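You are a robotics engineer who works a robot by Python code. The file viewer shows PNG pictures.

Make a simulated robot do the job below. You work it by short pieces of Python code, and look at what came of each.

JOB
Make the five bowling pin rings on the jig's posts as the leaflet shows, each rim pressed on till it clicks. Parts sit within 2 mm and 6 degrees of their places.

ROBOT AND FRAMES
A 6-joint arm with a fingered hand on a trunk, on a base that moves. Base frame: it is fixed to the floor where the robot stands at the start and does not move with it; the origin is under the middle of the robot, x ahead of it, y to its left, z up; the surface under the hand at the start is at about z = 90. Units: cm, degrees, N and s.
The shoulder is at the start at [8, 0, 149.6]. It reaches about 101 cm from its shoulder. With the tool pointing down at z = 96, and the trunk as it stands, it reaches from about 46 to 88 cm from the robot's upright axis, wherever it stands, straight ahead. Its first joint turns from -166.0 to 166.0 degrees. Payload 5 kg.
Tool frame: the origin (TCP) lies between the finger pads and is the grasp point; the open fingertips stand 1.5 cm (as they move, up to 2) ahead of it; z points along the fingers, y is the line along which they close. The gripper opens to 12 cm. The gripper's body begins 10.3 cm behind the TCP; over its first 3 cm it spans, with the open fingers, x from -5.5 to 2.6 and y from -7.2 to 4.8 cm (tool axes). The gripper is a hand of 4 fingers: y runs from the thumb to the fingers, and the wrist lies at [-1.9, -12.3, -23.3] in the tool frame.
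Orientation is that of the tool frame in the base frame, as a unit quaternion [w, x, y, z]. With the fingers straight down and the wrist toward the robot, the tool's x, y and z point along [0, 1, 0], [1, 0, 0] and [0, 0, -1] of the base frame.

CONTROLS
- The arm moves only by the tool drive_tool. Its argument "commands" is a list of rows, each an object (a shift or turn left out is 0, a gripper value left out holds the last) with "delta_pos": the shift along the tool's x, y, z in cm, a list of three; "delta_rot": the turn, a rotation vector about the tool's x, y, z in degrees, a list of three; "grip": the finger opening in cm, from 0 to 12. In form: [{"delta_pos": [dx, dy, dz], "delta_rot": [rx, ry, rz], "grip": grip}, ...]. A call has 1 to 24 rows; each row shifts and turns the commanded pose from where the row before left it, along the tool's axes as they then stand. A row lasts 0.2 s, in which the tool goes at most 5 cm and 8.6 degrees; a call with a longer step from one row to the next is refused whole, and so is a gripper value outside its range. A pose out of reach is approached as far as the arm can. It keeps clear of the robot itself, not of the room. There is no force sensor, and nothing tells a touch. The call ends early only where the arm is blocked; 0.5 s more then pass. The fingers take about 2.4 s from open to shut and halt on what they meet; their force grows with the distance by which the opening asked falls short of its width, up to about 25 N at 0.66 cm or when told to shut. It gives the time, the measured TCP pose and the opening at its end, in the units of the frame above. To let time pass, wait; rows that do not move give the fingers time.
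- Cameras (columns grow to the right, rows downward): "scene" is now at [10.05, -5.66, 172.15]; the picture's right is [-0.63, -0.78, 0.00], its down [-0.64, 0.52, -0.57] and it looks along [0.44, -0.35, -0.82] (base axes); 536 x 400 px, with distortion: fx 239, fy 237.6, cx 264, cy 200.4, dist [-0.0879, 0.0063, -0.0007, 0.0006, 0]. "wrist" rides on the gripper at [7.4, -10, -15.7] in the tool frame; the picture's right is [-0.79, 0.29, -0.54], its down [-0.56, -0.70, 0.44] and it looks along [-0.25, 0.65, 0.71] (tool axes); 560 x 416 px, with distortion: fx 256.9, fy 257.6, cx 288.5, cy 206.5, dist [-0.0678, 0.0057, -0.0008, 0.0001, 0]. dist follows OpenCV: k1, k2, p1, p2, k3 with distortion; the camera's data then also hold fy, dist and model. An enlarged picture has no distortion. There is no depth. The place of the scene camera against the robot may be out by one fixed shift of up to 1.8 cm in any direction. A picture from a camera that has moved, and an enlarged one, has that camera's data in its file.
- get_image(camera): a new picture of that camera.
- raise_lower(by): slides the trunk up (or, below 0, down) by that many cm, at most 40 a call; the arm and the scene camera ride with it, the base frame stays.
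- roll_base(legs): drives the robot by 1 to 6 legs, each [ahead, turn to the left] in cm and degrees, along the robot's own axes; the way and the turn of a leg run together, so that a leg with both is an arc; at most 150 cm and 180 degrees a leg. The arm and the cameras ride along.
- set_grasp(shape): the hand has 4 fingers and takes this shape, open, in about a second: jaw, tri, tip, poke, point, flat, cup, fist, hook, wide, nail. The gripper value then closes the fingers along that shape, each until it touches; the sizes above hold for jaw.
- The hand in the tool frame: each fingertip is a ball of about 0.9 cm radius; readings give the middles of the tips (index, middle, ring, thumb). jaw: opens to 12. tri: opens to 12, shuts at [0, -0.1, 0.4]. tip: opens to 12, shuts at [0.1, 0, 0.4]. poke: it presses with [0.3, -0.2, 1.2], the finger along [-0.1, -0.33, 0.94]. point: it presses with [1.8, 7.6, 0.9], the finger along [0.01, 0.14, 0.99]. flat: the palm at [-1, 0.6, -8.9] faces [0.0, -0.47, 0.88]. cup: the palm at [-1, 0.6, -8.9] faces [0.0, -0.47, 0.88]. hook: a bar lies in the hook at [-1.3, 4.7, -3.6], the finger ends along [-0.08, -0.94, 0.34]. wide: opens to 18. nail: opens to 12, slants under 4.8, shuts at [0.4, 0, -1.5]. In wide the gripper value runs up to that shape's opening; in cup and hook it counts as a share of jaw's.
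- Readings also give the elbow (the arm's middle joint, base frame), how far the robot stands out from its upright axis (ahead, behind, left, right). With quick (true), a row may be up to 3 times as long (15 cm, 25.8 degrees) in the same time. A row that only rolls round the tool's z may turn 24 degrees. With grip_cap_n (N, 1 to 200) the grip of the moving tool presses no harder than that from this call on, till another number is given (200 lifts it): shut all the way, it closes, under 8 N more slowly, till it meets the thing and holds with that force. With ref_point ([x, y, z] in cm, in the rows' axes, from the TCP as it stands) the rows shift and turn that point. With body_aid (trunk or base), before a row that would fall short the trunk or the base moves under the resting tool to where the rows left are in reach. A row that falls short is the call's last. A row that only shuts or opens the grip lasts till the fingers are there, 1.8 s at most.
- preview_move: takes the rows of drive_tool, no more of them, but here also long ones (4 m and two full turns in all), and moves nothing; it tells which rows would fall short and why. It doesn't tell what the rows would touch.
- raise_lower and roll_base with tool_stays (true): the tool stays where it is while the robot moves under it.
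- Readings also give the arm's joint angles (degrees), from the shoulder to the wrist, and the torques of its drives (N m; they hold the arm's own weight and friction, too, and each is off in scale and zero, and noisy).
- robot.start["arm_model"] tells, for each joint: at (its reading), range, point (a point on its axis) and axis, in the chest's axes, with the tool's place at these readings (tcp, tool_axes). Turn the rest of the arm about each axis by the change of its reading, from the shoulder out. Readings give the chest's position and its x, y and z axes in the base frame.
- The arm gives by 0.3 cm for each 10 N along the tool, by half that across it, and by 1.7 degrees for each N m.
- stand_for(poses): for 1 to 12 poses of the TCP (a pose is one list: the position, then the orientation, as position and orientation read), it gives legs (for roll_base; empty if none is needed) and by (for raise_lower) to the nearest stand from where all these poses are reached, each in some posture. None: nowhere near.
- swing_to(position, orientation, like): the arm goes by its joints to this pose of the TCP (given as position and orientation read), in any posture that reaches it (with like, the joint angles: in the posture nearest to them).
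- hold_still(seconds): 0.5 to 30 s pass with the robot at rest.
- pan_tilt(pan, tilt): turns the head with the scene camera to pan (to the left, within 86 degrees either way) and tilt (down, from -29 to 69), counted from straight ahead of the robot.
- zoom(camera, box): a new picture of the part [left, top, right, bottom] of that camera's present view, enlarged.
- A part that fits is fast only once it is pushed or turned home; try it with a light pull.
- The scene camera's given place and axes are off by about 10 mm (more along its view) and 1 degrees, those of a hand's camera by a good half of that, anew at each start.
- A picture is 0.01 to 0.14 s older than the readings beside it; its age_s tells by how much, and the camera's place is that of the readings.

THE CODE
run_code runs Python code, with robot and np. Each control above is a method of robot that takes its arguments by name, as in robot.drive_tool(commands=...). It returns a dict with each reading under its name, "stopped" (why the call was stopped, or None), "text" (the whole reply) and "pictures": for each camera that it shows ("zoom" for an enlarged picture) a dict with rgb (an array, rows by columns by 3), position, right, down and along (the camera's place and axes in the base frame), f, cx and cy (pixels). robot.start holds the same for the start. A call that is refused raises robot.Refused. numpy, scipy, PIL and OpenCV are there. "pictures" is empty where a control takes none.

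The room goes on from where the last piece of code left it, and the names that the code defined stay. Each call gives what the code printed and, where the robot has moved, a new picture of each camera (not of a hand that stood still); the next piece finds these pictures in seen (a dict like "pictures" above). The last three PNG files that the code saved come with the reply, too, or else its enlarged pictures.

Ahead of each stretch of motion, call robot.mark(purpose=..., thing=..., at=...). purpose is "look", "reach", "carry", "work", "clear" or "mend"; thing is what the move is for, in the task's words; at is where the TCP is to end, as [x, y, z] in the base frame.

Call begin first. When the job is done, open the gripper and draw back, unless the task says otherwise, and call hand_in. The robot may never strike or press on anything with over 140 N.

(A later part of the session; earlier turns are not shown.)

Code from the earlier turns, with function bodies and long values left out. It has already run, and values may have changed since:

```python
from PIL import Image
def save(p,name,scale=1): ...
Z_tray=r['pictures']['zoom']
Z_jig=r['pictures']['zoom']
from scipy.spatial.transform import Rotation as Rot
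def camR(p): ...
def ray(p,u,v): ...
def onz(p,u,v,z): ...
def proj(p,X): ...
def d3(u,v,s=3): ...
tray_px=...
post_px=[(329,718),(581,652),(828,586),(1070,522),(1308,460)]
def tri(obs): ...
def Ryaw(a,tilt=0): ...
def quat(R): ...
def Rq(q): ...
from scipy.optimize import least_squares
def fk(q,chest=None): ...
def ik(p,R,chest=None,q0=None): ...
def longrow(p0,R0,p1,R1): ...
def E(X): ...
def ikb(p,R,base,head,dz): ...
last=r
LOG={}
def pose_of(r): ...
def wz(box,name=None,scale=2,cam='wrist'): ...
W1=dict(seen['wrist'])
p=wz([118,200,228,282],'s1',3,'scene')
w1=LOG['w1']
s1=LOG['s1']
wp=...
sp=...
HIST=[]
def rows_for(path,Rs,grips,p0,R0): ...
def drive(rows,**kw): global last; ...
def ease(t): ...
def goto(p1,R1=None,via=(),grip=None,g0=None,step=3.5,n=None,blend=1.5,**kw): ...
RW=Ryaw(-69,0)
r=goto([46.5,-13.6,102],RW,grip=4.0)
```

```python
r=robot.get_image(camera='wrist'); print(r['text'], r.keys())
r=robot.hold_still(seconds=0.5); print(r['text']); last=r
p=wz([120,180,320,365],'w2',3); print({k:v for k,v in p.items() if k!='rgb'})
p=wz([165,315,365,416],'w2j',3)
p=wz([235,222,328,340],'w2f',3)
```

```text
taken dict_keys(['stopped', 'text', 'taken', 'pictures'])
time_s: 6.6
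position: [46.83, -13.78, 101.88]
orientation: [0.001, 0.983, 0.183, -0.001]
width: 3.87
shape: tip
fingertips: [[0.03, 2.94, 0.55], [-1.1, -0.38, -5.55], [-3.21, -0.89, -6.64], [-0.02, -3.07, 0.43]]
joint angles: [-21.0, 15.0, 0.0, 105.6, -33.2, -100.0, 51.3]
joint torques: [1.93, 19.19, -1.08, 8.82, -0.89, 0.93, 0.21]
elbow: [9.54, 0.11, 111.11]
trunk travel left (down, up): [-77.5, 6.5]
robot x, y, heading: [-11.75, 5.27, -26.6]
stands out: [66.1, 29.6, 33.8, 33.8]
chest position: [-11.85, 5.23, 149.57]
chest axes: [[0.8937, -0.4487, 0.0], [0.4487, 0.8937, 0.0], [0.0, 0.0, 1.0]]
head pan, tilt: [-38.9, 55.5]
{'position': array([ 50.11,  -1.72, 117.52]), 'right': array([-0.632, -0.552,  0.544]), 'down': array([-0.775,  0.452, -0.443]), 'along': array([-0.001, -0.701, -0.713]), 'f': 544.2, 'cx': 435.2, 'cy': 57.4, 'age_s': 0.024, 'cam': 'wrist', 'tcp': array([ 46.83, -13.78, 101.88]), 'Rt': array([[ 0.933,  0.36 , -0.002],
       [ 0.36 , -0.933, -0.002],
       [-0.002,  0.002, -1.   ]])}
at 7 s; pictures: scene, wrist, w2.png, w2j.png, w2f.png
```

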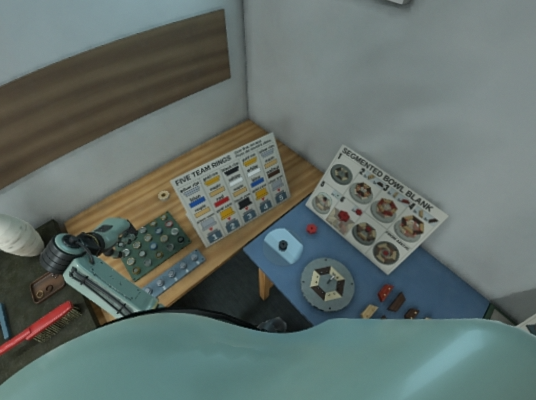

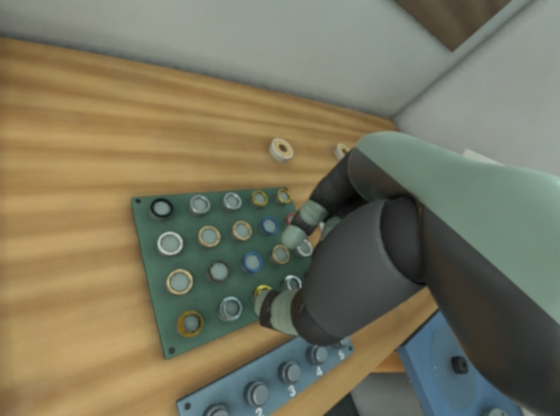

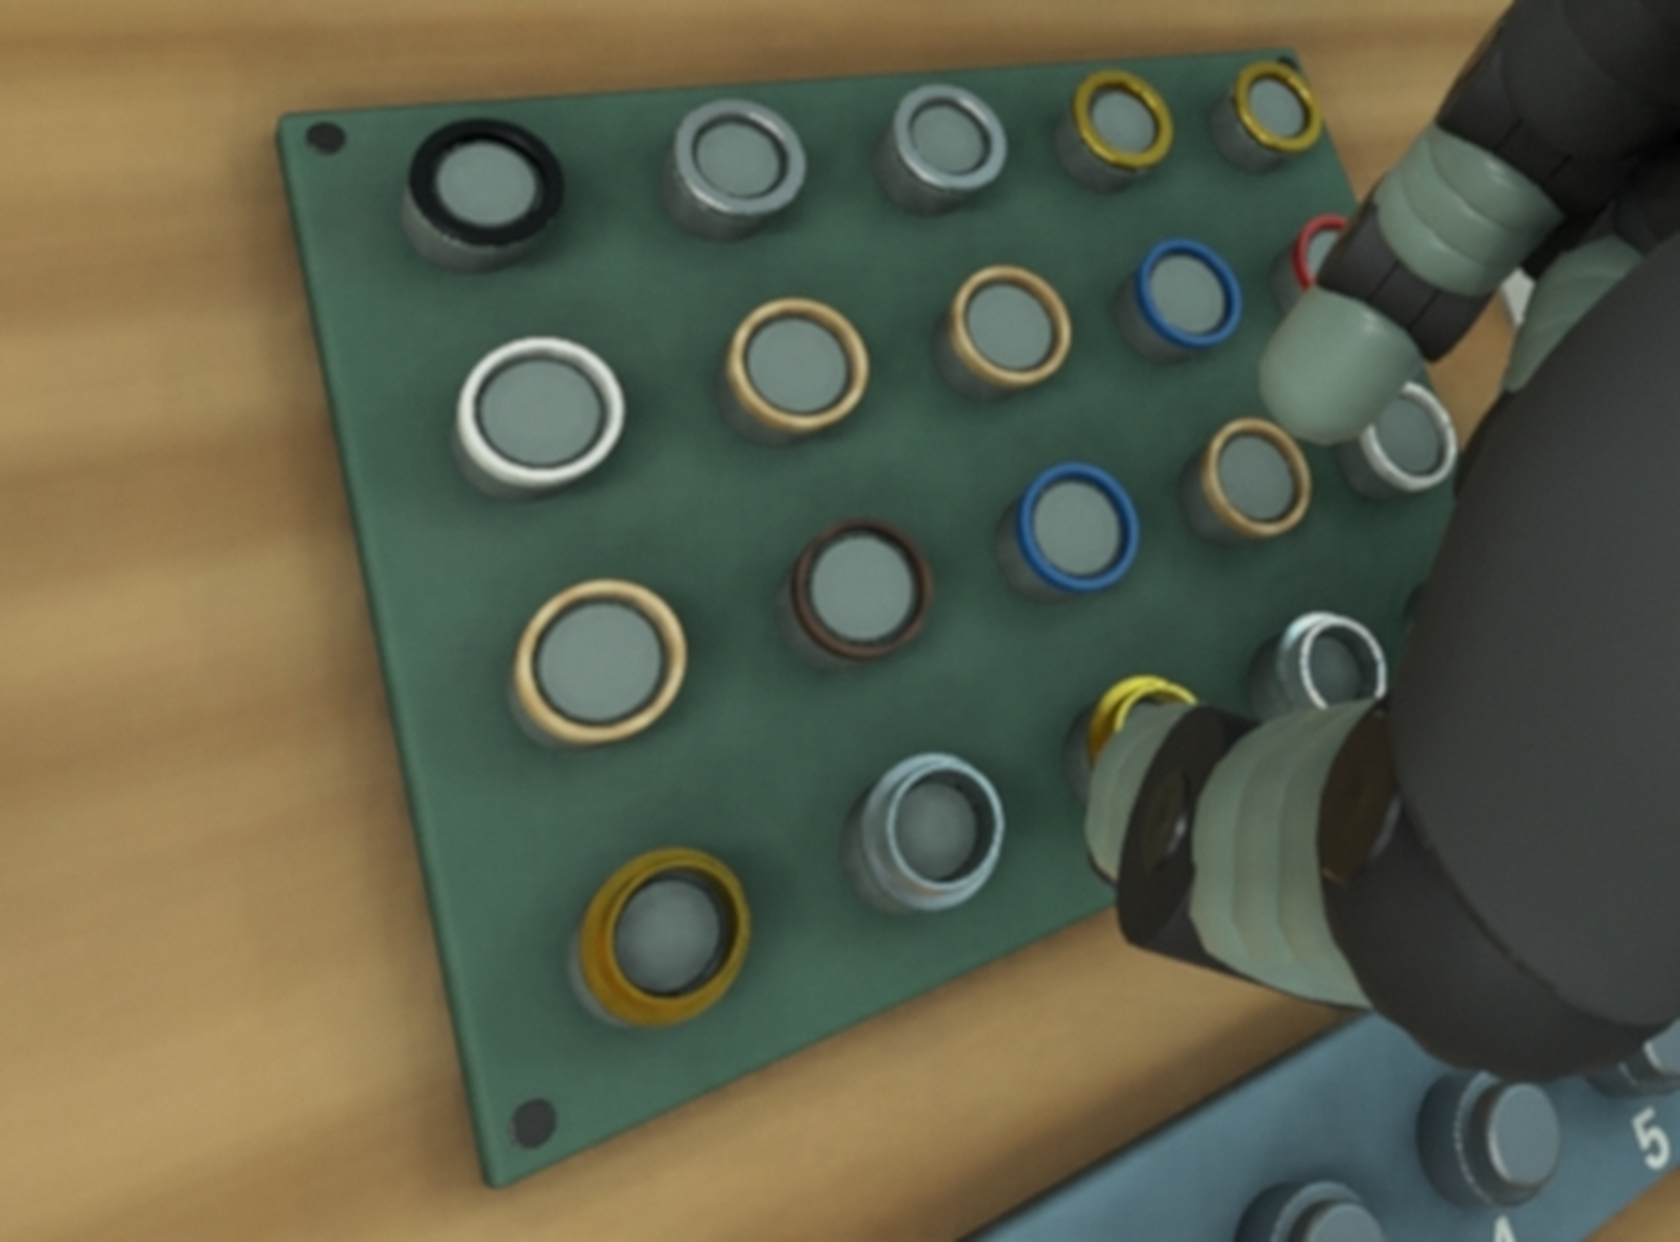

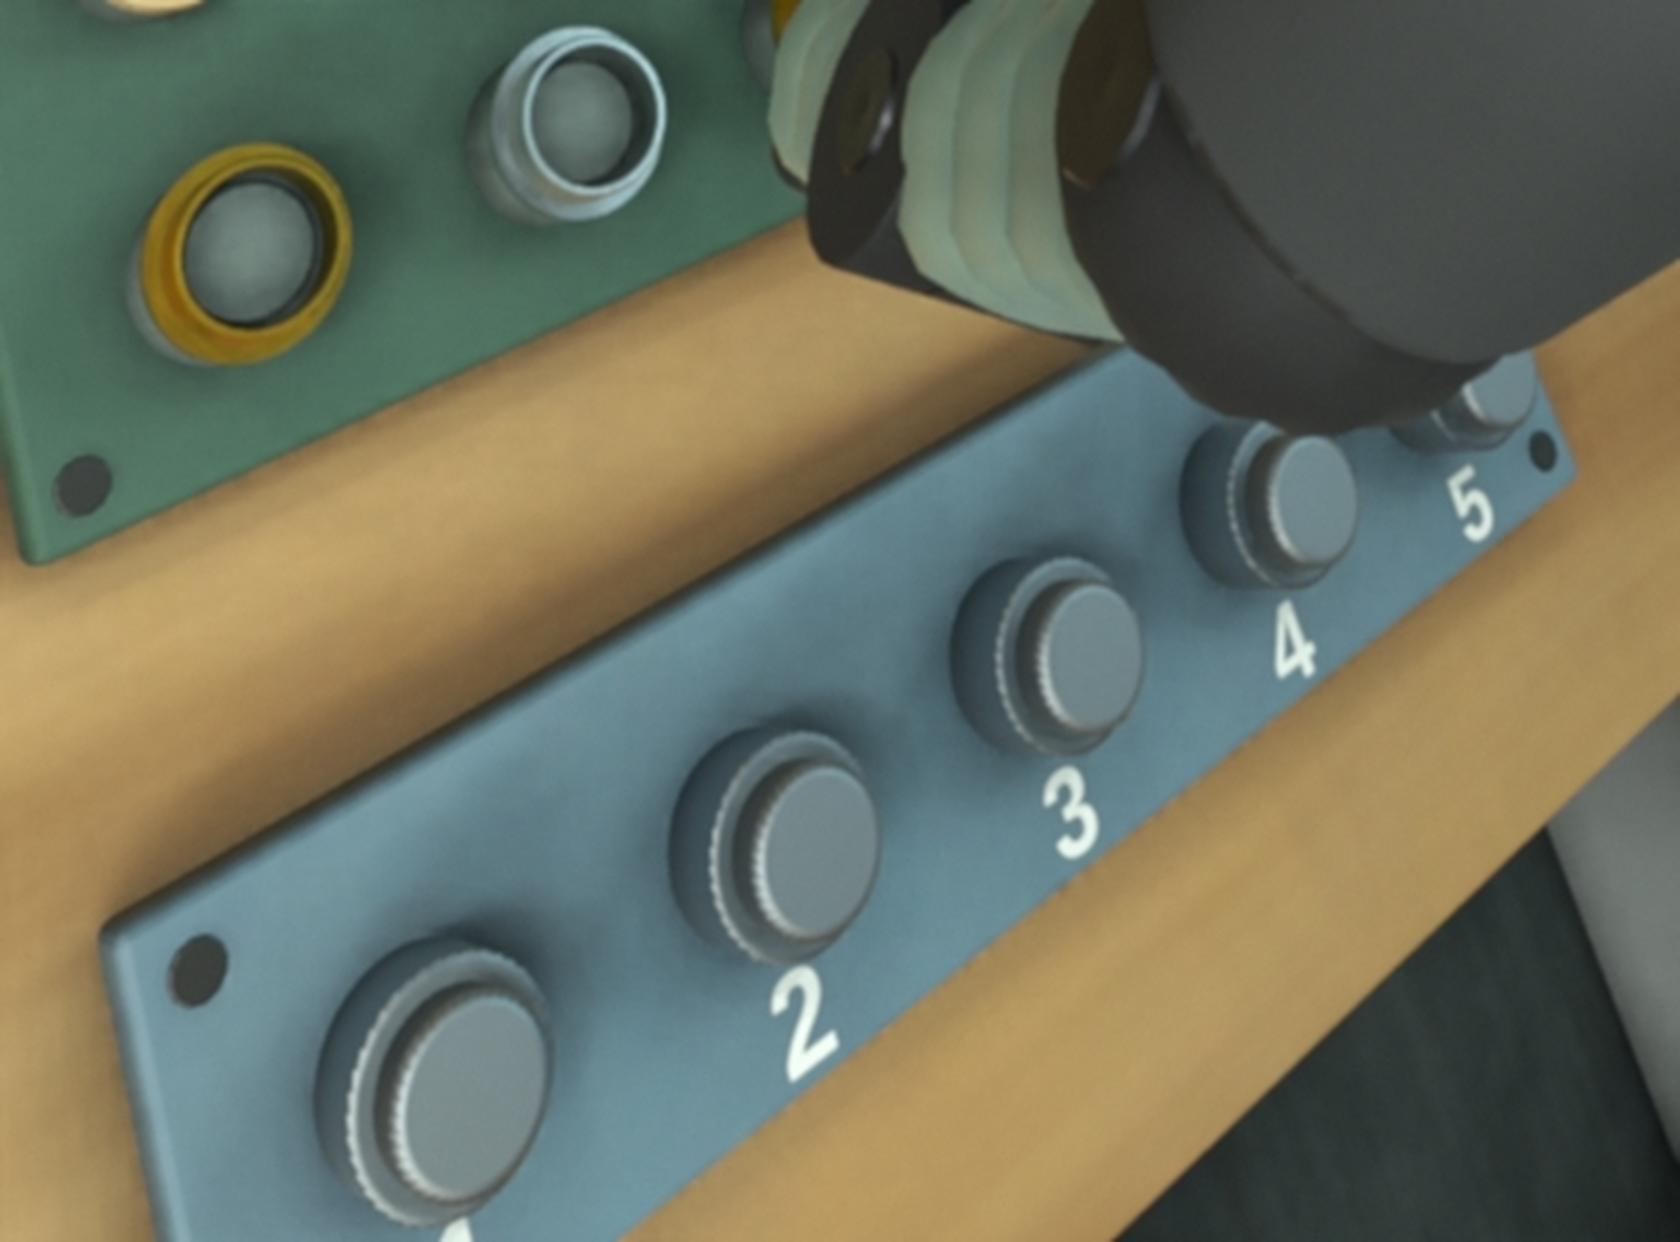

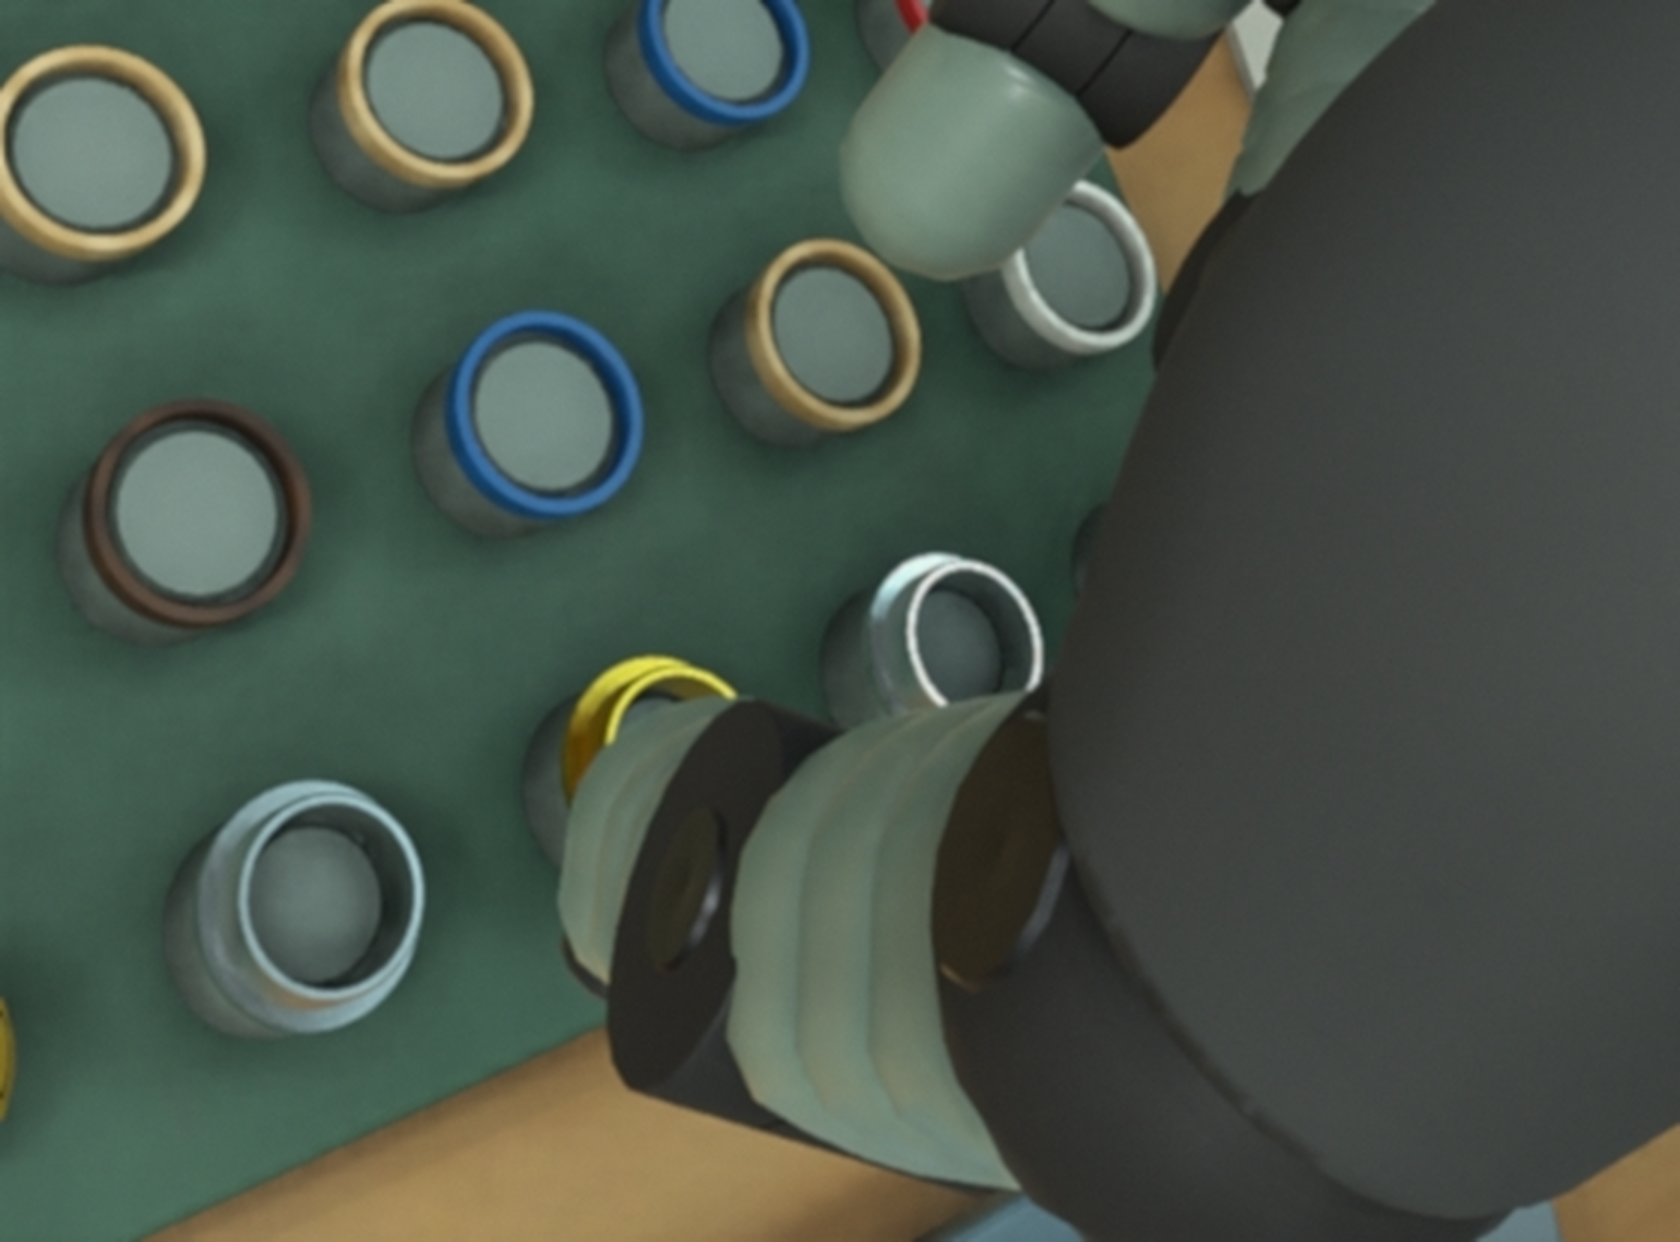

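```python
from scipy.ndimage import map_coordinates, gaussian_filter1d
from PIL import ImageDraw
CAL={'wrist':np.zeros(6),'scene':np.zeros(6)}
def corr(p,d=None,extra=None):
    d=CAL[p.get('cam','scene')] if d is None else d
    q=dict(p); Rc=camR(p).T
    U,_,Vt=np.linalg.svd(Rc); Rc=U@Vt
    pos=np.array(p['position'],float)+Rc@d[:3]; Rc=Rc@Rot.from_rotvec(d[3:]).as_matrix()
    if extra is not None:
        pos=pos+extra[:3]; Rc=Rot.from_rotvec(extra[3:]).as_matrix()@Rc
    q['position']=pos;q['right'],q['down'],q['along']=Rc.T
    return q
def gray(p):
    return np.asarray(p['rgb']).astype(float)@[.3,.5,.2]
def samp(img,uv): return map_coordinates(img,[uv[:,1],uv[:,0]],order=1,mode='constant',cval=np.nan)
def fitcirc(p,C,r0,sign,win=0.2,n=72,img=None,angs=None,fixr=False,iters=2,thr=0):
    """edge at radius ~r0 on the level plane through C; sign=-1: bright inside"""
    img=gray(p) if img is None else img; C=np.array(C,float); r=r0
    th=np.linspace(0,2*np.pi,n,endpoint=False) if angs is None else np.radians(angs)
    for it in range(iters):
        w=win if it==0 else win*0.5
        rs=np.arange(r-w,r+w,0.005); pts=[];wts=[]
        for t in th:
            u=np.array([np.cos(t),np.sin(t),0])
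            v=samp(img,proj(p,C+np.outer(rs,u)))
            if np.isnan(v).any(): continue
            g=sign*gaussian_filter1d(v,3,order=1,mode='nearest'); k=g.argmax()
            if k<2 or k>len(rs)-3 or g[k]<=thr: continue
            pts.append((C+rs[k]*u)[:2]); wts.append(g[k])
        if len(pts)<max(8,len(th)*0.35): return None
        pts=np.array(pts);wts=np.sqrt(np.minimum(np.array(wts)/np.median(wts),1))
        s=least_squares(lambda x:np.r_[wts*(np.linalg.norm(pts-x[:2],axis=1)-x[2]),(x[2]-r0)*(30 if fixr else 0)],[C[0],C[1],r],loss='soft_l1',f_scale=0.01)
        s=least_squares(lambda x:np.r_[wts*(np.linalg.norm(pts-x[:2],axis=1)-x[2]),(x[2]-r0)*(30 if fixr else 0)],s.x,loss='cauchy',f_scale=0.015)
        C[:2]=s.x[:2]; r=s.x[2]
    res=np.abs(np.linalg.norm(pts-C[:2],axis=1)-r)
    return dict(C=C,r=r,inl=float((res<0.025).sum()/len(th)),med=float(np.median(res)),uv=proj(p,C)[0])
def overlay(p,circs,name,scale=3):
    im=Image.fromarray(np.asarray(p['rgb']).astype(np.uint8)); im=im.resize((int(im.width*scale),int(im.height*scale)),Image.LANCZOS); d=ImageDraw.Draw(im)
    th=np.linspace(0,2*np.pi,60,endpoint=False)
    for c in circs:
        C,r=c[:2]; col=c[2] if len(c)>2 else (255,0,255)
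        for u,v in (proj(p,np.array(C)+r*np.c_[np.cos(th),np.sin(th),0*th])+.5)*scale-.5: d.ellipse([u-1,v-1,u+1,v+1],fill=col)
    if name: im.save(name)
    return im
Z_tray['cam']='scene';Z_jig['cam']='scene'
w2=LOG['w2'];w2j=LOG['w2j']
OBS=[] # (view group, picture, feature, seed px)
for k,q in {('b2',0):(540,411),('b2',1):(796,367),('b2',2):(1008,326),('b2',3):(1186,294),('b1',0):(599,662),('b1',1):(862,588),('b1',2):(1076,528),('b1',3):(1255,478),('r',0):(486,185),('r',1):(739,158),('r',2):(948,139),('r',3):(1121,122),('r',4):(1275,110),('th',0):(325,138),('th',2):(534,1123),('c',0):(668,933),('c',1):(936,829)}.items(): OBS.append(('w2',w2,k,d3(*q)))
for k,q in {('th',2):(84,485),('jh',0):(199,970),('jh',3):(1542,451),('p',0):(474,1095),('p',1):(819,850),('p',2):(1092,655),('p',3):(1313,498)}.items(): OBS.append(('w2',w2j,k,d3(*q)))
for k,q in {**wp,('th',0):(732,89),('th',2):(165,1101),('c',0):(386,1008),('c',1):(658,1095)}.items(): OBS.append(('w1',w1,k,d3(*q)))
for k,q in {**sp,('b2',3):(628,432),('b2',4):(779,333),('b1',3):(705,542),('r',3):(549,326),('r',4):(702,233),('th',1):(753,173),('th',3):(1059,570),('jh',1):(1161,707),('jh',3):(1250,822),('p',3):(962,903),('p',4):(1121,787)}.items(): OBS.append(('s1',s1,k,d3(*q)))
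for row in ('r','b2','b1'):
    for i,q in enumerate(tray_px[row]): OBS.append(('s0',Z_tray,(row,i),d3(*q)))
for i,q in enumerate([(347,948),(587,889),(824,831),(1057,773),(1287,718)]): OBS.append(('s0',Z_tray,('c',i),d3(*q)))
for i,q in enumerate([(165,333),(1211,99),(260,1095),(1414,804)]): OBS.append(('s0',Z_tray,('th',i),d3(*q)))
for i,q in enumerate([(222,663),(1379,359),(251,892),(1439,571)]): OBS.append(('s0',Z_jig,('jh',i),d3(*q)))
for i,q in enumerate(post_px): OBS.append(('s0',Z_jig,('p',i),d3(*q)))
ZC={'r':90.7,'b2':90.7,'b1':90.7,'c':90.5,'p':90.8,'th':89.2,'jh':89.2}
RC={'r':.85,'b2':1.0,'b1':1.0,'c':.85,'p':.85,'th':.3,'jh':.3}
MEAS=[];circ={}
for g,p,k,(u,v) in OBS:
    f=fitcirc(p,onz(p,u,v,ZC[k[0]]),RC[k[0]],1 if k[0] in('th','jh') else -1,win=0.17)
    if f is None: print('fail',g,k); continue
    MEAS.append((g,p,k,f['uv'],f)); circ.setdefault(id(p),[]).append((f['C'],f['r']))
    if g[0]=='w': print(g,k,f['C'],round(f['r'],3),round(f['inl'],2))
overlay(w2,circ[id(w2)],'o1.png',2);overlay(w2j,circ[id(w2j)],'o2.png',2)
```

```text
w2 ('b2', 0) [ 54.862 -11.32   90.7  ] 1.026 0.51
w2 ('b2', 1) [ 53.119 -15.251  90.7  ] 0.967 0.47
w2 ('b2', 2) [ 51.429 -19.137  90.7  ] 0.961 0.49
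w2 ('b2', 3) [ 49.734 -23.061  90.7  ] 0.966 0.47
w2 ('b1', 0) [51.121 -9.675 90.7  ] 1.026 0.35
w2 ('b1', 1) [ 49.405 -13.755  90.7  ] 0.863 0.99
w2 ('b1', 2) [ 47.702 -17.513  90.7  ] 0.977 0.44
w2 ('b1', 3) [ 46.015 -21.395  90.7  ] 0.965 0.56
w2 ('r', 0) [ 58.565 -13.149  90.7  ] 0.748 0.93
w2 ('r', 1) [ 56.856 -17.048  90.7  ] 0.722 0.94
w2 ('r', 2) [ 55.138 -20.938  90.7  ] 0.713 0.83
w2 ('r', 3) [ 53.36  -24.609  90.7  ] 0.896 0.5
w2 ('r', 4) [ 51.677 -28.487  90.7  ] 0.903 0.53
w2 ('th', 0) [ 60.995 -12.157  89.2  ] 0.292 0.85
w2 ('th', 2) [46.6   -5.809 89.2  ] 0.3 0.85
w2 ('c', 0) [47.383 -8.198 90.5  ] 0.78 0.54
w2 ('c', 1) [ 45.65  -12.162  90.5  ] 0.747 0.68
w2 ('th', 2) [46.601 -5.81  89.2  ] 0.305 0.81
w2 ('jh', 0) [41.998 -3.901 89.2  ] 0.307 0.92
w2 ('jh', 3) [ 29.796 -21.619  89.2  ] 0.305 0.97
w2 ('p', 0) [39.346 -4.844 90.8  ] 0.8 0.96
w2 ('p', 1) [37.584 -8.83  90.8  ] 0.802 0.74
w2 ('p', 2) [ 35.828 -12.823  90.8  ] 0.803 0.57
w2 ('p', 3) [ 34.075 -16.825  90.8  ] 0.818 0.51
w1 ('b2', 0) [ 54.355 -12.401  90.7  ] 0.892 1.0
w1 ('b2', 1) [ 52.562 -16.458  90.7  ] 0.893 0.99
w1 ('b2', 2) [ 50.773 -20.52   90.7  ] 0.889 0.83
w1 ('b1', 0) [ 50.474 -10.691  90.7  ] 0.894 1.0
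w1 ('b1', 1) [ 48.681 -14.743  90.7  ] 0.897 1.0
w1 ('b1', 2) [ 46.881 -18.806  90.7  ] 0.897 1.0
w1 ('b1', 4) [ 43.308 -26.782  90.7  ] 1.001 0.44
w1 ('r', 0) [ 58.239 -14.107  90.7  ] 0.778 1.0
w1 ('r', 1) [ 56.447 -18.178  90.7  ] 0.758 1.0
w1 ('r', 2) [ 54.658 -22.238  90.7  ] 0.753 0.92
w1 ('th', 0) [ 60.707 -13.026  89.2  ] 0.302 0.86
w1 ('th', 2) [45.761 -6.441 89.2  ] 0.32 0.82
w1 ('c', 0) [46.612 -8.917 90.5  ] 0.838 0.53
w1 ('c', 1) [ 44.779 -13.01   90.5  ] 0.818 0.57
at 7 s; pictures: o1.png, o2.png
```

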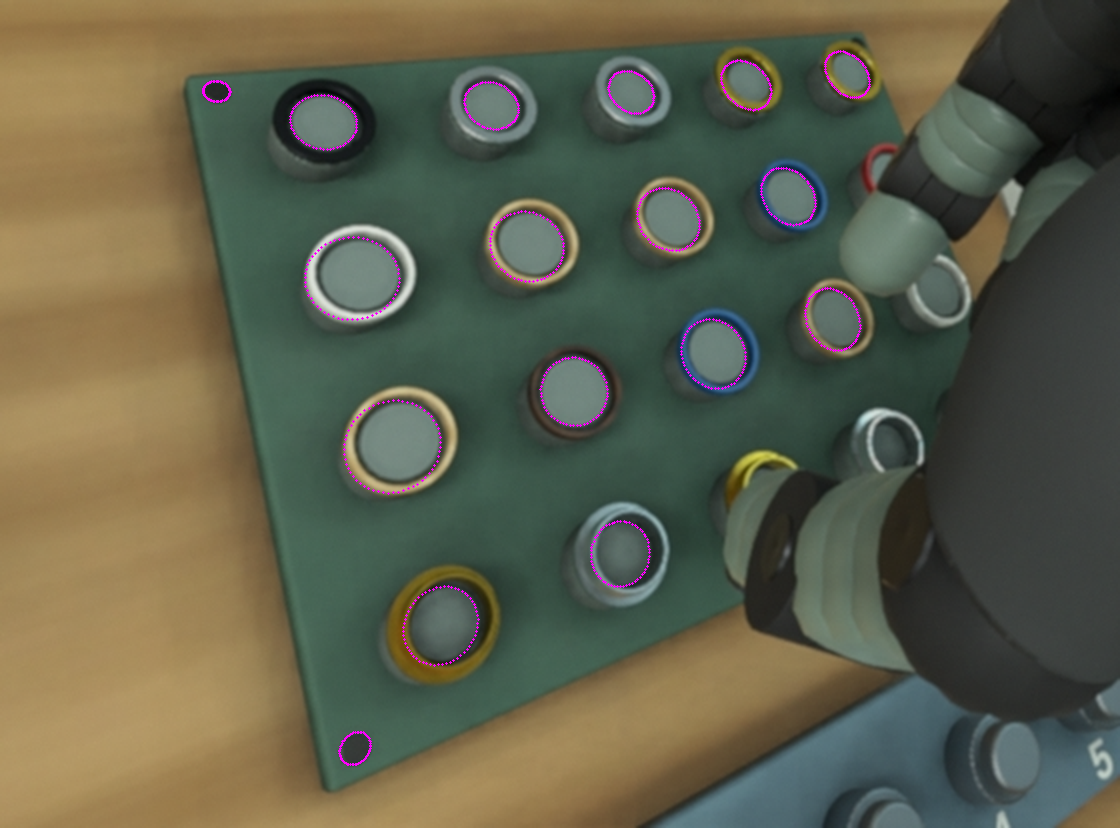

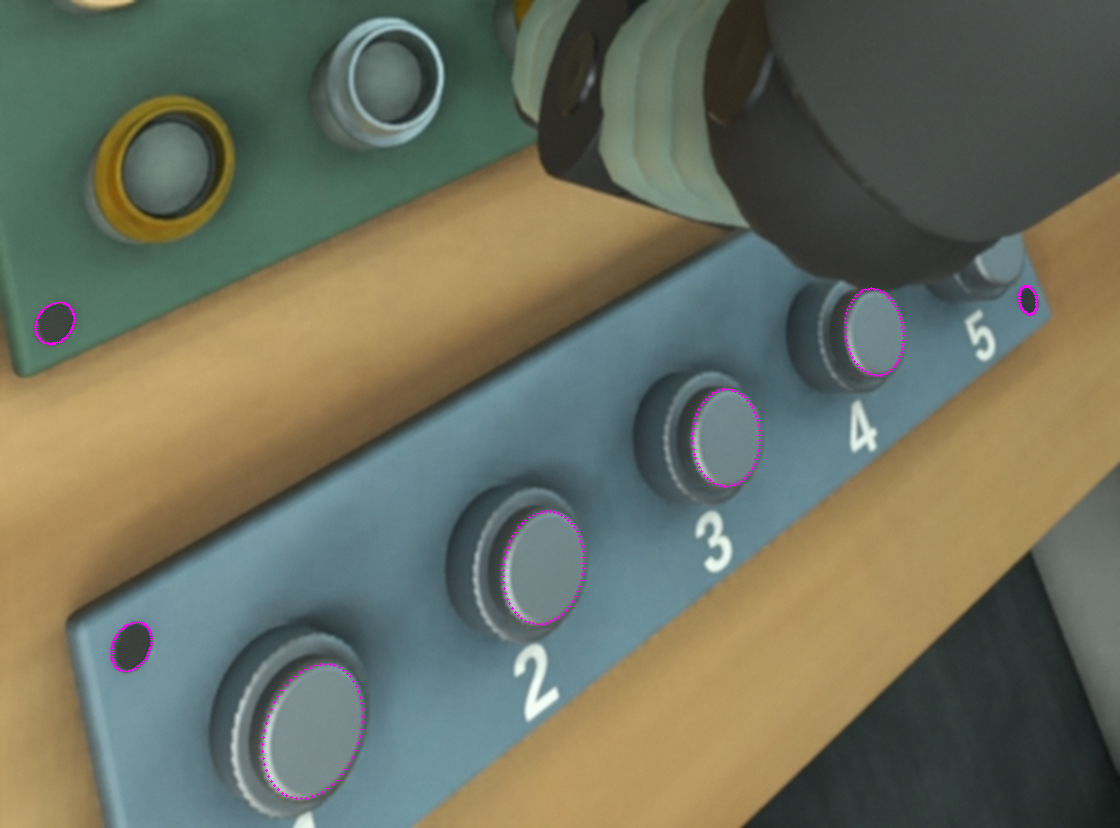

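```python
RC={'r':.83,'b2':.98,'b1':.98,'c':.83,'p':.9,'th':.33,'jh':.33}
ZC={'r':86.8,'b2':86.8,'b1':86.8,'c':86.6,'p':86.9,'th':85.2,'jh':85.2}
def measure_all():
    M=[]
    for g,p,k,(u,v) in OBS:
        pc=corr(p)
        f=fitcirc(pc,onz(pc,u,v,ZC[k[0]]),RC[k[0]],1 if k[0] in('th','jh') else -1,win=0.11)
        if f is None: continue
        M.append((g,p,k,f['uv'],f))
    return M
MEAS=measure_all()
for g in ('w2','w1','s0','s1'):
    print(g,[(k[0]+str(k[1]),round(f['r'],2),round(f['inl'],1)) for gg,p,k,uv,f in MEAS if gg==g].__repr__().replace('np.float64',''))
CLS=['r','b2','b1','c','p','th','jh']
def BA(MEAS,verbose=True,extra=None,mininl=0.6):
    M=[m for m in MEAS if m[4]['inl']>=mininl]
    keys=sorted({m[2] for m in M}); groups=sorted({m[0] for m in M})
    X0={}
    for g,p,k,uv,f in M: X0.setdefault(k,f['C'][:2])
    x0=np.r_[CAL['wrist'],CAL['scene'],np.zeros(6*len(groups)),[ZC[c] for c in CLS],np.concatenate([X0[k] for k in keys])]
    ng=len(groups)
    def unpack(x):
        cal={'wrist':x[:6],'scene':x[6:12]}; ex={g:x[12+6*i:18+6*i] for i,g in enumerate(groups)}
        z=dict(zip(CLS,x[12+6*ng:12+6*ng+7])); o=12+6*ng+7
        X={k:np.r_[x[o+2*i:o+2*i+2],z[k[0]]] for i,k in enumerate(keys)}
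        return cal,ex,z,X
    pics={}
    for m in M: pics.setdefault(id(m[1]),[]).append(m)
    def res(x,split=False):
        cal,ex,z,X=unpack(x); R=[]
        for ms in pics.values():
            g,p=ms[0][:2]; pc=corr(p,cal[p['cam']],ex[g])
            P=np.array([X[m[2]] for m in ms]); uv=np.array([m[3] for m in ms])
            dep=(P-pc['position'])@pc['along']
            e=(proj(pc,P)-uv)*dep[:,None]/p['f']
            sg=np.array([(0.008 if p['cam']=='wrist' else 0.015)*(3 if m[2][0] in('c',) else 2 if m[2][0] in('p','r') else 1) for m in ms])
            R.append((e/sg[:,None]).ravel())
        if split: return R
        R.append(cal['wrist']/np.r_[.4,.4,.6,[.01]*3]); R.append(cal['scene']/np.r_[1,1,1.5,[.017]*3])
        for g in groups:
            s=np.r_[.04,.04,.04,[.0015]*3]
            if g=='s0': s=np.r_[.6,.6,.1,.002,.002,.01]
            R.append(ex[g]/s)
        R.append([(z['b1']-z['b2'])/.005])
        if extra is not None: R.append(extra(cal,ex,z,X))
        return np.concatenate(R)
    s=least_squares(res,x0,loss='soft_l1',f_scale=2.0,x_scale='jac')
    cal,ex,z,X=unpack(s.x); cov=np.linalg.pinv(s.jac.T@s.jac); sd=unpack(np.sqrt(np.diag(cov)))
    if verbose:
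        print('cost',s.cost,len(s.fun),'rms by picture',[(ms[0][0],round(float(np.sqrt(np.mean(r**2))),2)) for ms,r in zip(pics.values(),res(s.x,True))])
        for c in cal: print(c,cal[c][:3],np.degrees(cal[c][3:]),'sd',sd[0][c][:3],np.degrees(sd[0][c][3:]))
        for g in groups: print(g,ex[g][:3],np.degrees(ex[g][3:]))
        print({c:round(float(v),3) for c,v in z.items()},'sd z',sd[2]['b1'])
    return cal,ex,z,X
cal,ex,z,X=BA(MEAS)
for k in X: print(k,X[k],E(X[k]))
```

```text
w2 [('b20', (0.98), 1.0), ('b21', (0.97), 1.0), ('b22', (0.96), 0.8), ('b23', (0.99), 1.0), ('b10', (0.98), 1.0), ('b11', (0.99), 1.0), ('b12', (0.98), 1.0), ('b13', (0.97), 0.8), ('r0', (0.86), 1.0), ('r1', (0.83), 1.0), ('r2', (0.82), 0.8), ('r3', (0.82), 0.9), ('r4', (0.82), 0.8), ('th0', (0.33), 0.9), ('th2', (0.34), 0.9), ('c0', (0.82), 0.9), ('c1', (0.85), 0.8), ('th2', (0.35), 0.8), ('jh0', (0.35), 1.0), ('jh3', (0.35), 1.0), ('p0', (0.92), 1.0), ('p1', (0.92), 0.8), ('p2', (0.92), 0.8), ('p3', (0.93), 0.7)]
w1 [('b20', (0.98), 1.0), ('b21', (0.98), 1.0), ('b22', (0.98), 0.8), ('b10', (0.98), 1.0), ('b11', (0.98), 1.0), ('b12', (0.98), 1.0), ('b14', (0.96), 0.9), ('r0', (0.85), 1.0), ('r1', (0.83), 1.0), ('r2', (0.83), 1.0), ('th0', (0.33), 1.0), ('th2', (0.35), 0.9), ('c0', (0.83), 1.0), ('c1', (0.83), 0.7)]
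s0 [('r0', (0.86), 1.0), ('r1', (0.83), 0.9), ('r2', (0.83), 1.0), ('r3', (0.84), 0.9), ('r4', (0.84), 1.0), ('b20', (0.98), 0.9), ('b21', (0.98), 1.0), ('b22', (0.98), 0.9), ('b23', (0.98), 1.0), ('b24', (0.98), 0.9), ('b10', (0.98), 1.0), ('b11', (0.98), 1.0), ('b12', (0.98), 1.0), ('b13', (0.98), 1.0), ('b14', (0.98), 1.0), ('c0', (0.84), 0.8), ('c1', (0.84), 0.8), ('c2', (0.84), 0.8), ('c3', (0.84), 0.8), ('c4', (0.82), 1.0), ('th0', (0.34), 0.9), ('th1', (0.33), 0.9), ('th2', (0.35), 0.9), ('th3', (0.34), 1.0), ('jh0', (0.36), 1.0), ('jh1', (0.35), 0.9), ('jh2', (0.35), 1.0), ('jh3', (0.35), 1.0), ('p0', (0.89), 0.9), ('p1', (0.89), 0.9), ('p2', (0.9), 0.9), ('p3', (0.9), 1.0), ('p4', (0.9), 0.9)]
s1 [('b21', (0.98), 0.9), ('b22', (0.96), 0.9), ('b11', (1.0), 0.9), ('b12', (0.99), 1.0), ('b14', (0.95), 0.8), ('r1', (0.84), 1.0), ('r2', (0.84), 1.0), ('b23', (0.99), 1.0), ('b24', (0.99), 0.9), ('b13', (0.98), 0.9), ('r3', (0.84), 1.0), ('r4', (0.84), 0.9), ('th1', (0.34), 1.0), ('th3', (0.32), 0.9), ('jh1', (0.35), 1.0), ('jh3', (0.34), 1.0), ('p3', (0.9), 1.0), ('p4', (0.91), 1.0)]
cost 13.948216803154494 215 rms by picture [('w2', 0.36), ('w2', 0.35), ('w1', 0.31), ('s1', 0.46), ('s0', 0.27), ('s0', 0.34)]
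wrist [ 0.461 -0.258  0.835] [0.263 0.001 0.284] sd [0.308 0.25  0.405] [0.28  0.22  0.321]
scene [0.52  0.585 1.067] [ 0.245  0.422 -0.035] sd [0.353 0.486 0.572] [0.146 0.271 0.374]
s0 [-0.126  0.163  0.036] [ 0.054 -0.01   0.078]
s1 [-0.001 -0.001 -0.007] [-0.027  0.02  -0.003]
w1 [ 0.008  0.    -0.003] [-0.021 -0.033 -0.005]
w2 [-0.007 -0.     0.004] [0.035 0.003 0.004]
{'r': 86.976, 'b2': 86.983, 'b1': 86.983, 'c': 86.933, 'p': 87.736, 'th': 85.601, 'jh': 85.795} sd z 0.5783268937315693
('b1', 0) [ 51.333 -11.962  86.983] [-9.908 51.775 86.983]
('b1', 1) [ 49.381 -16.36   86.983] [-5.096 51.776 86.983]
('b1', 2) [ 47.426 -20.76   86.983] [-0.28  51.777 86.983]
('b1', 3) [ 45.47  -25.16   86.983] [ 4.535 51.775 86.983]
('b1', 4) [ 43.515 -29.561  86.983] [ 9.352 51.775 86.983]
('b2', 0) [ 55.55  -13.835  86.983] [-9.908 56.389 86.983]
('b2', 1) [ 53.595 -18.235  86.983] [-5.093 56.39  86.983]
('b2', 2) [ 51.649 -22.638  86.983] [-0.279 56.398 86.983]
('b2', 3) [ 49.692 -27.03   86.983] [ 4.531 56.393 86.983]
('b2', 4) [ 47.726 -31.432  86.983] [ 9.352 56.383 86.983]
('c', 0) [ 47.105 -10.111  86.933] [-9.883 47.159 86.933]
('c', 1) [ 45.156 -14.495  86.933] [-5.085 47.158 86.933]
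('c', 2) [ 43.202 -18.885  86.933] [-0.279 47.154 86.933]
('c', 3) [ 41.25  -23.293  86.933] [ 4.542 47.159 86.933]
('c', 4) [ 39.327 -27.717  86.933] [ 9.367 47.198 86.933]
('jh', 0) [41.186 -5.162 85.795] [-12.003  39.74   85.795]
('jh', 1) [ 31.675 -26.588  85.795] [11.441 39.746 85.795]
('jh', 2) [37.14  -3.377 85.795] [-11.992  35.317  85.795]
('jh', 3) [ 27.64  -24.801  85.795] [11.446 35.332 85.795]
('p', 0) [38.3   -6.18  87.736] [-9.901 37.515 87.736]
('p', 1) [ 36.352 -10.577  87.736] [-5.092 37.52  87.736]
('p', 2) [ 34.41  -14.981  87.736] [-0.278 37.533 87.736]
('p', 3) [ 32.463 -19.382  87.736] [ 4.535 37.54  87.736]
('p', 4) [ 30.5   -23.758  87.736] [ 9.332 37.523 87.736]
('r', 0) [ 59.769 -15.707  86.976] [-9.91  61.005 86.976]
('r', 1) [ 57.819 -20.121  86.976] [-5.083 61.016 86.976]
('r', 2) [ 55.866 -24.522  86.976] [-0.268 61.018 86.976]
('r', 3) [ 53.936 -28.906  86.976] [ 4.522 61.034 86.976]
('r', 4) [ 51.962 -33.315  86.976] [ 9.354 61.019 86.976]
('th', 0) [ 62.412 -14.477  85.601] [-12.107  62.923  85.601]
('th', 1) [ 52.801 -36.106  85.601] [11.564 62.919 85.601]
('th', 2) [46.266 -7.322 85.601] [-12.092  45.26   85.601]
('th', 3) [ 36.676 -28.951  85.601] [11.571 45.276 85.601]
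at 7 s; pictures: none, as the robot has not moved
```

```python
CAL['wrist']=cal['wrist'].copy();CAL['scene']=cal['scene'].copy();ZC.update({k:float(v) for k,v in z.items()})
def ballpts(pc,C,r):
    d=C-pc['position'];L=np.linalg.norm(d);d=d/L
    a=np.cross(d,[0,0,1.]);a/=np.linalg.norm(a);b=np.cross(d,a);th=np.linspace(0,2*np.pi,60,endpoint=False)
    return proj(pc,C-d*r*r/L+r*np.sqrt(1-r*r/L/L)*(np.outer(np.cos(th),a)+np.outer(np.sin(th),b)))
def drawpts(im,uv,scale,col):
    d=ImageDraw.Draw(im)
    for u,v in (uv+.5)*scale-.5: d.ellipse([u-1,v-1,u+1,v+1],fill=col)
tips2=np.array(last['fingertips'])
p=LOG['w2f']; im=overlay(p,[],None,2)
for pc,col in [(p,(255,255,0)),(corr(p),(255,0,255))]:
    for i in (0,3): drawpts(im,ballpts(pc,p['tcp']+p['Rt']@tips2[i],.9),2,col)
im.save('o1.png')
p=w1; im=overlay(p,[],None,2)
for pc,col in [(p,(255,255,0)),(corr(p),(255,0,255))]:
    drawpts(im,ballpts(pc,p['tcp']+p['Rt']@np.array([-0.05,-7.01,0.15]),.9),2,col)
im.save('o2.png')
p=wz([235,205,328,275],'w2i',2)
```

```text
at 7 s; pictures: o1.png, o2.png, w2i.png
```

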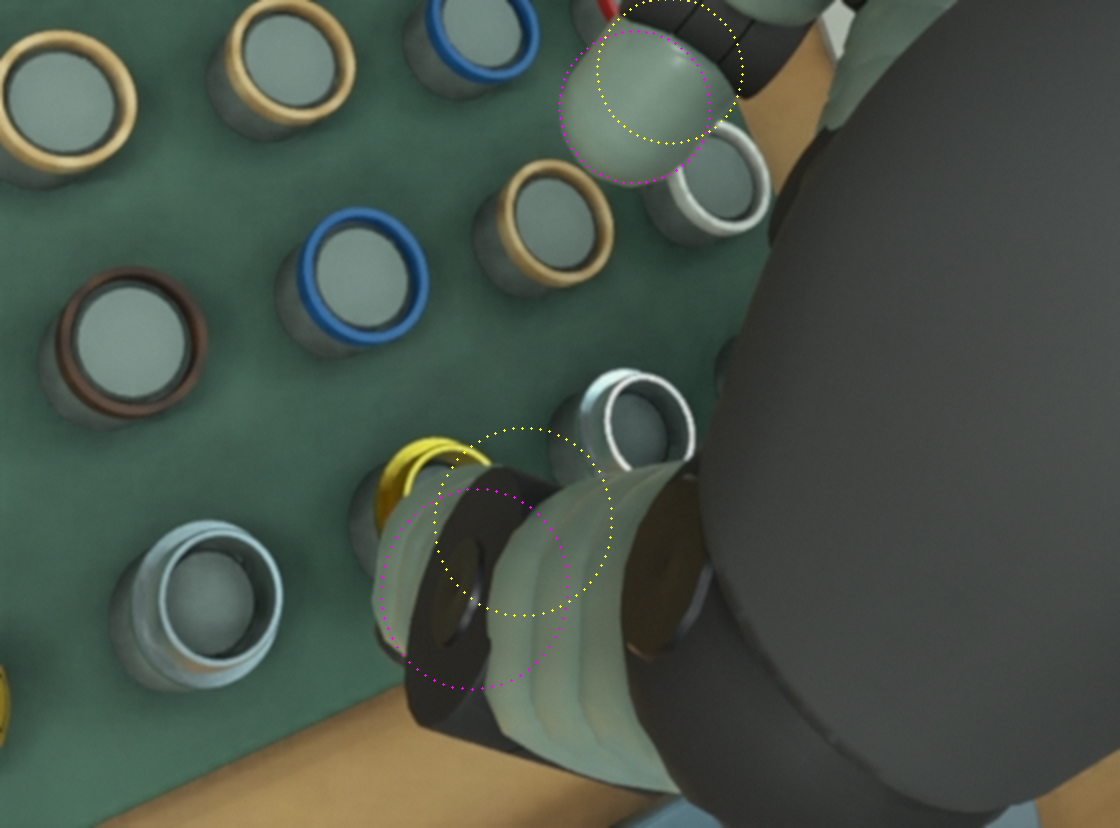

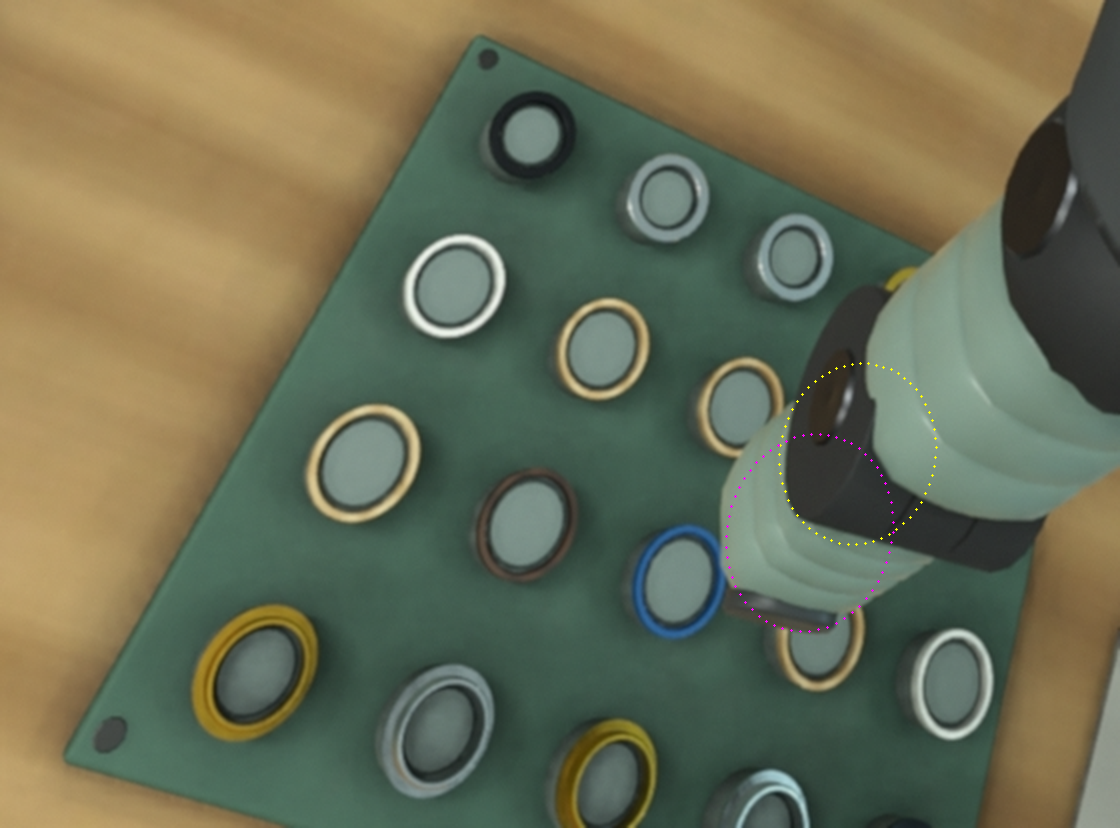

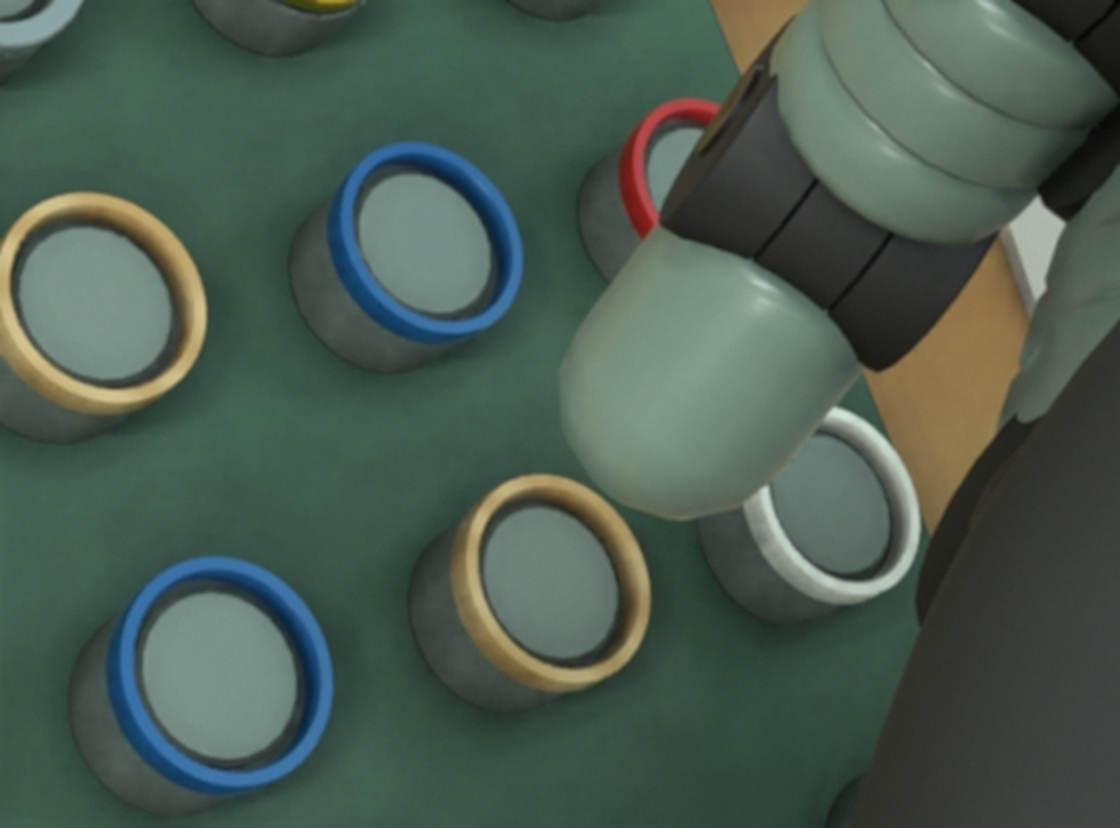

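```python
r=goto([45.16,-14.5,91.3],RW,step=3.0)
import time
r=robot.hold_still(seconds=0.5); last=r; print(r['position'],r['orientation'],r['fingertips'],r['width'],r['joint torques'])
tips3=np.array(r['fingertips'])
p=wz([150,150,330,345],'w3',2)
p=wz([228,235,321,325],'w3c',3)
p=wz([190,300,400,416],'w3j',2)
```

```text
t 8.0 at [ 45.11 -14.16  91.26] err [-0.05  0.34 -0.04] rot err [-0.02  0.11  0.09] w 3.87 tips [0.03, 2.94, 0.55] [-0.02, -3.07, 0.43]
[45.11, -14.17, 91.22] [0.001, 0.983, 0.183, -0.001] [[0.03, 2.94, 0.55], [-1.1, -0.38, -5.55], [-3.21, -0.89, -6.64], [-0.02, -3.07, 0.43]] 3.87 [1.31, 16.73, -1.46, 8.33, -1.05, 0.81, 0.18]
at 8 s; pictures: scene, wrist, w3.png, w3c.png, w3j.png
```

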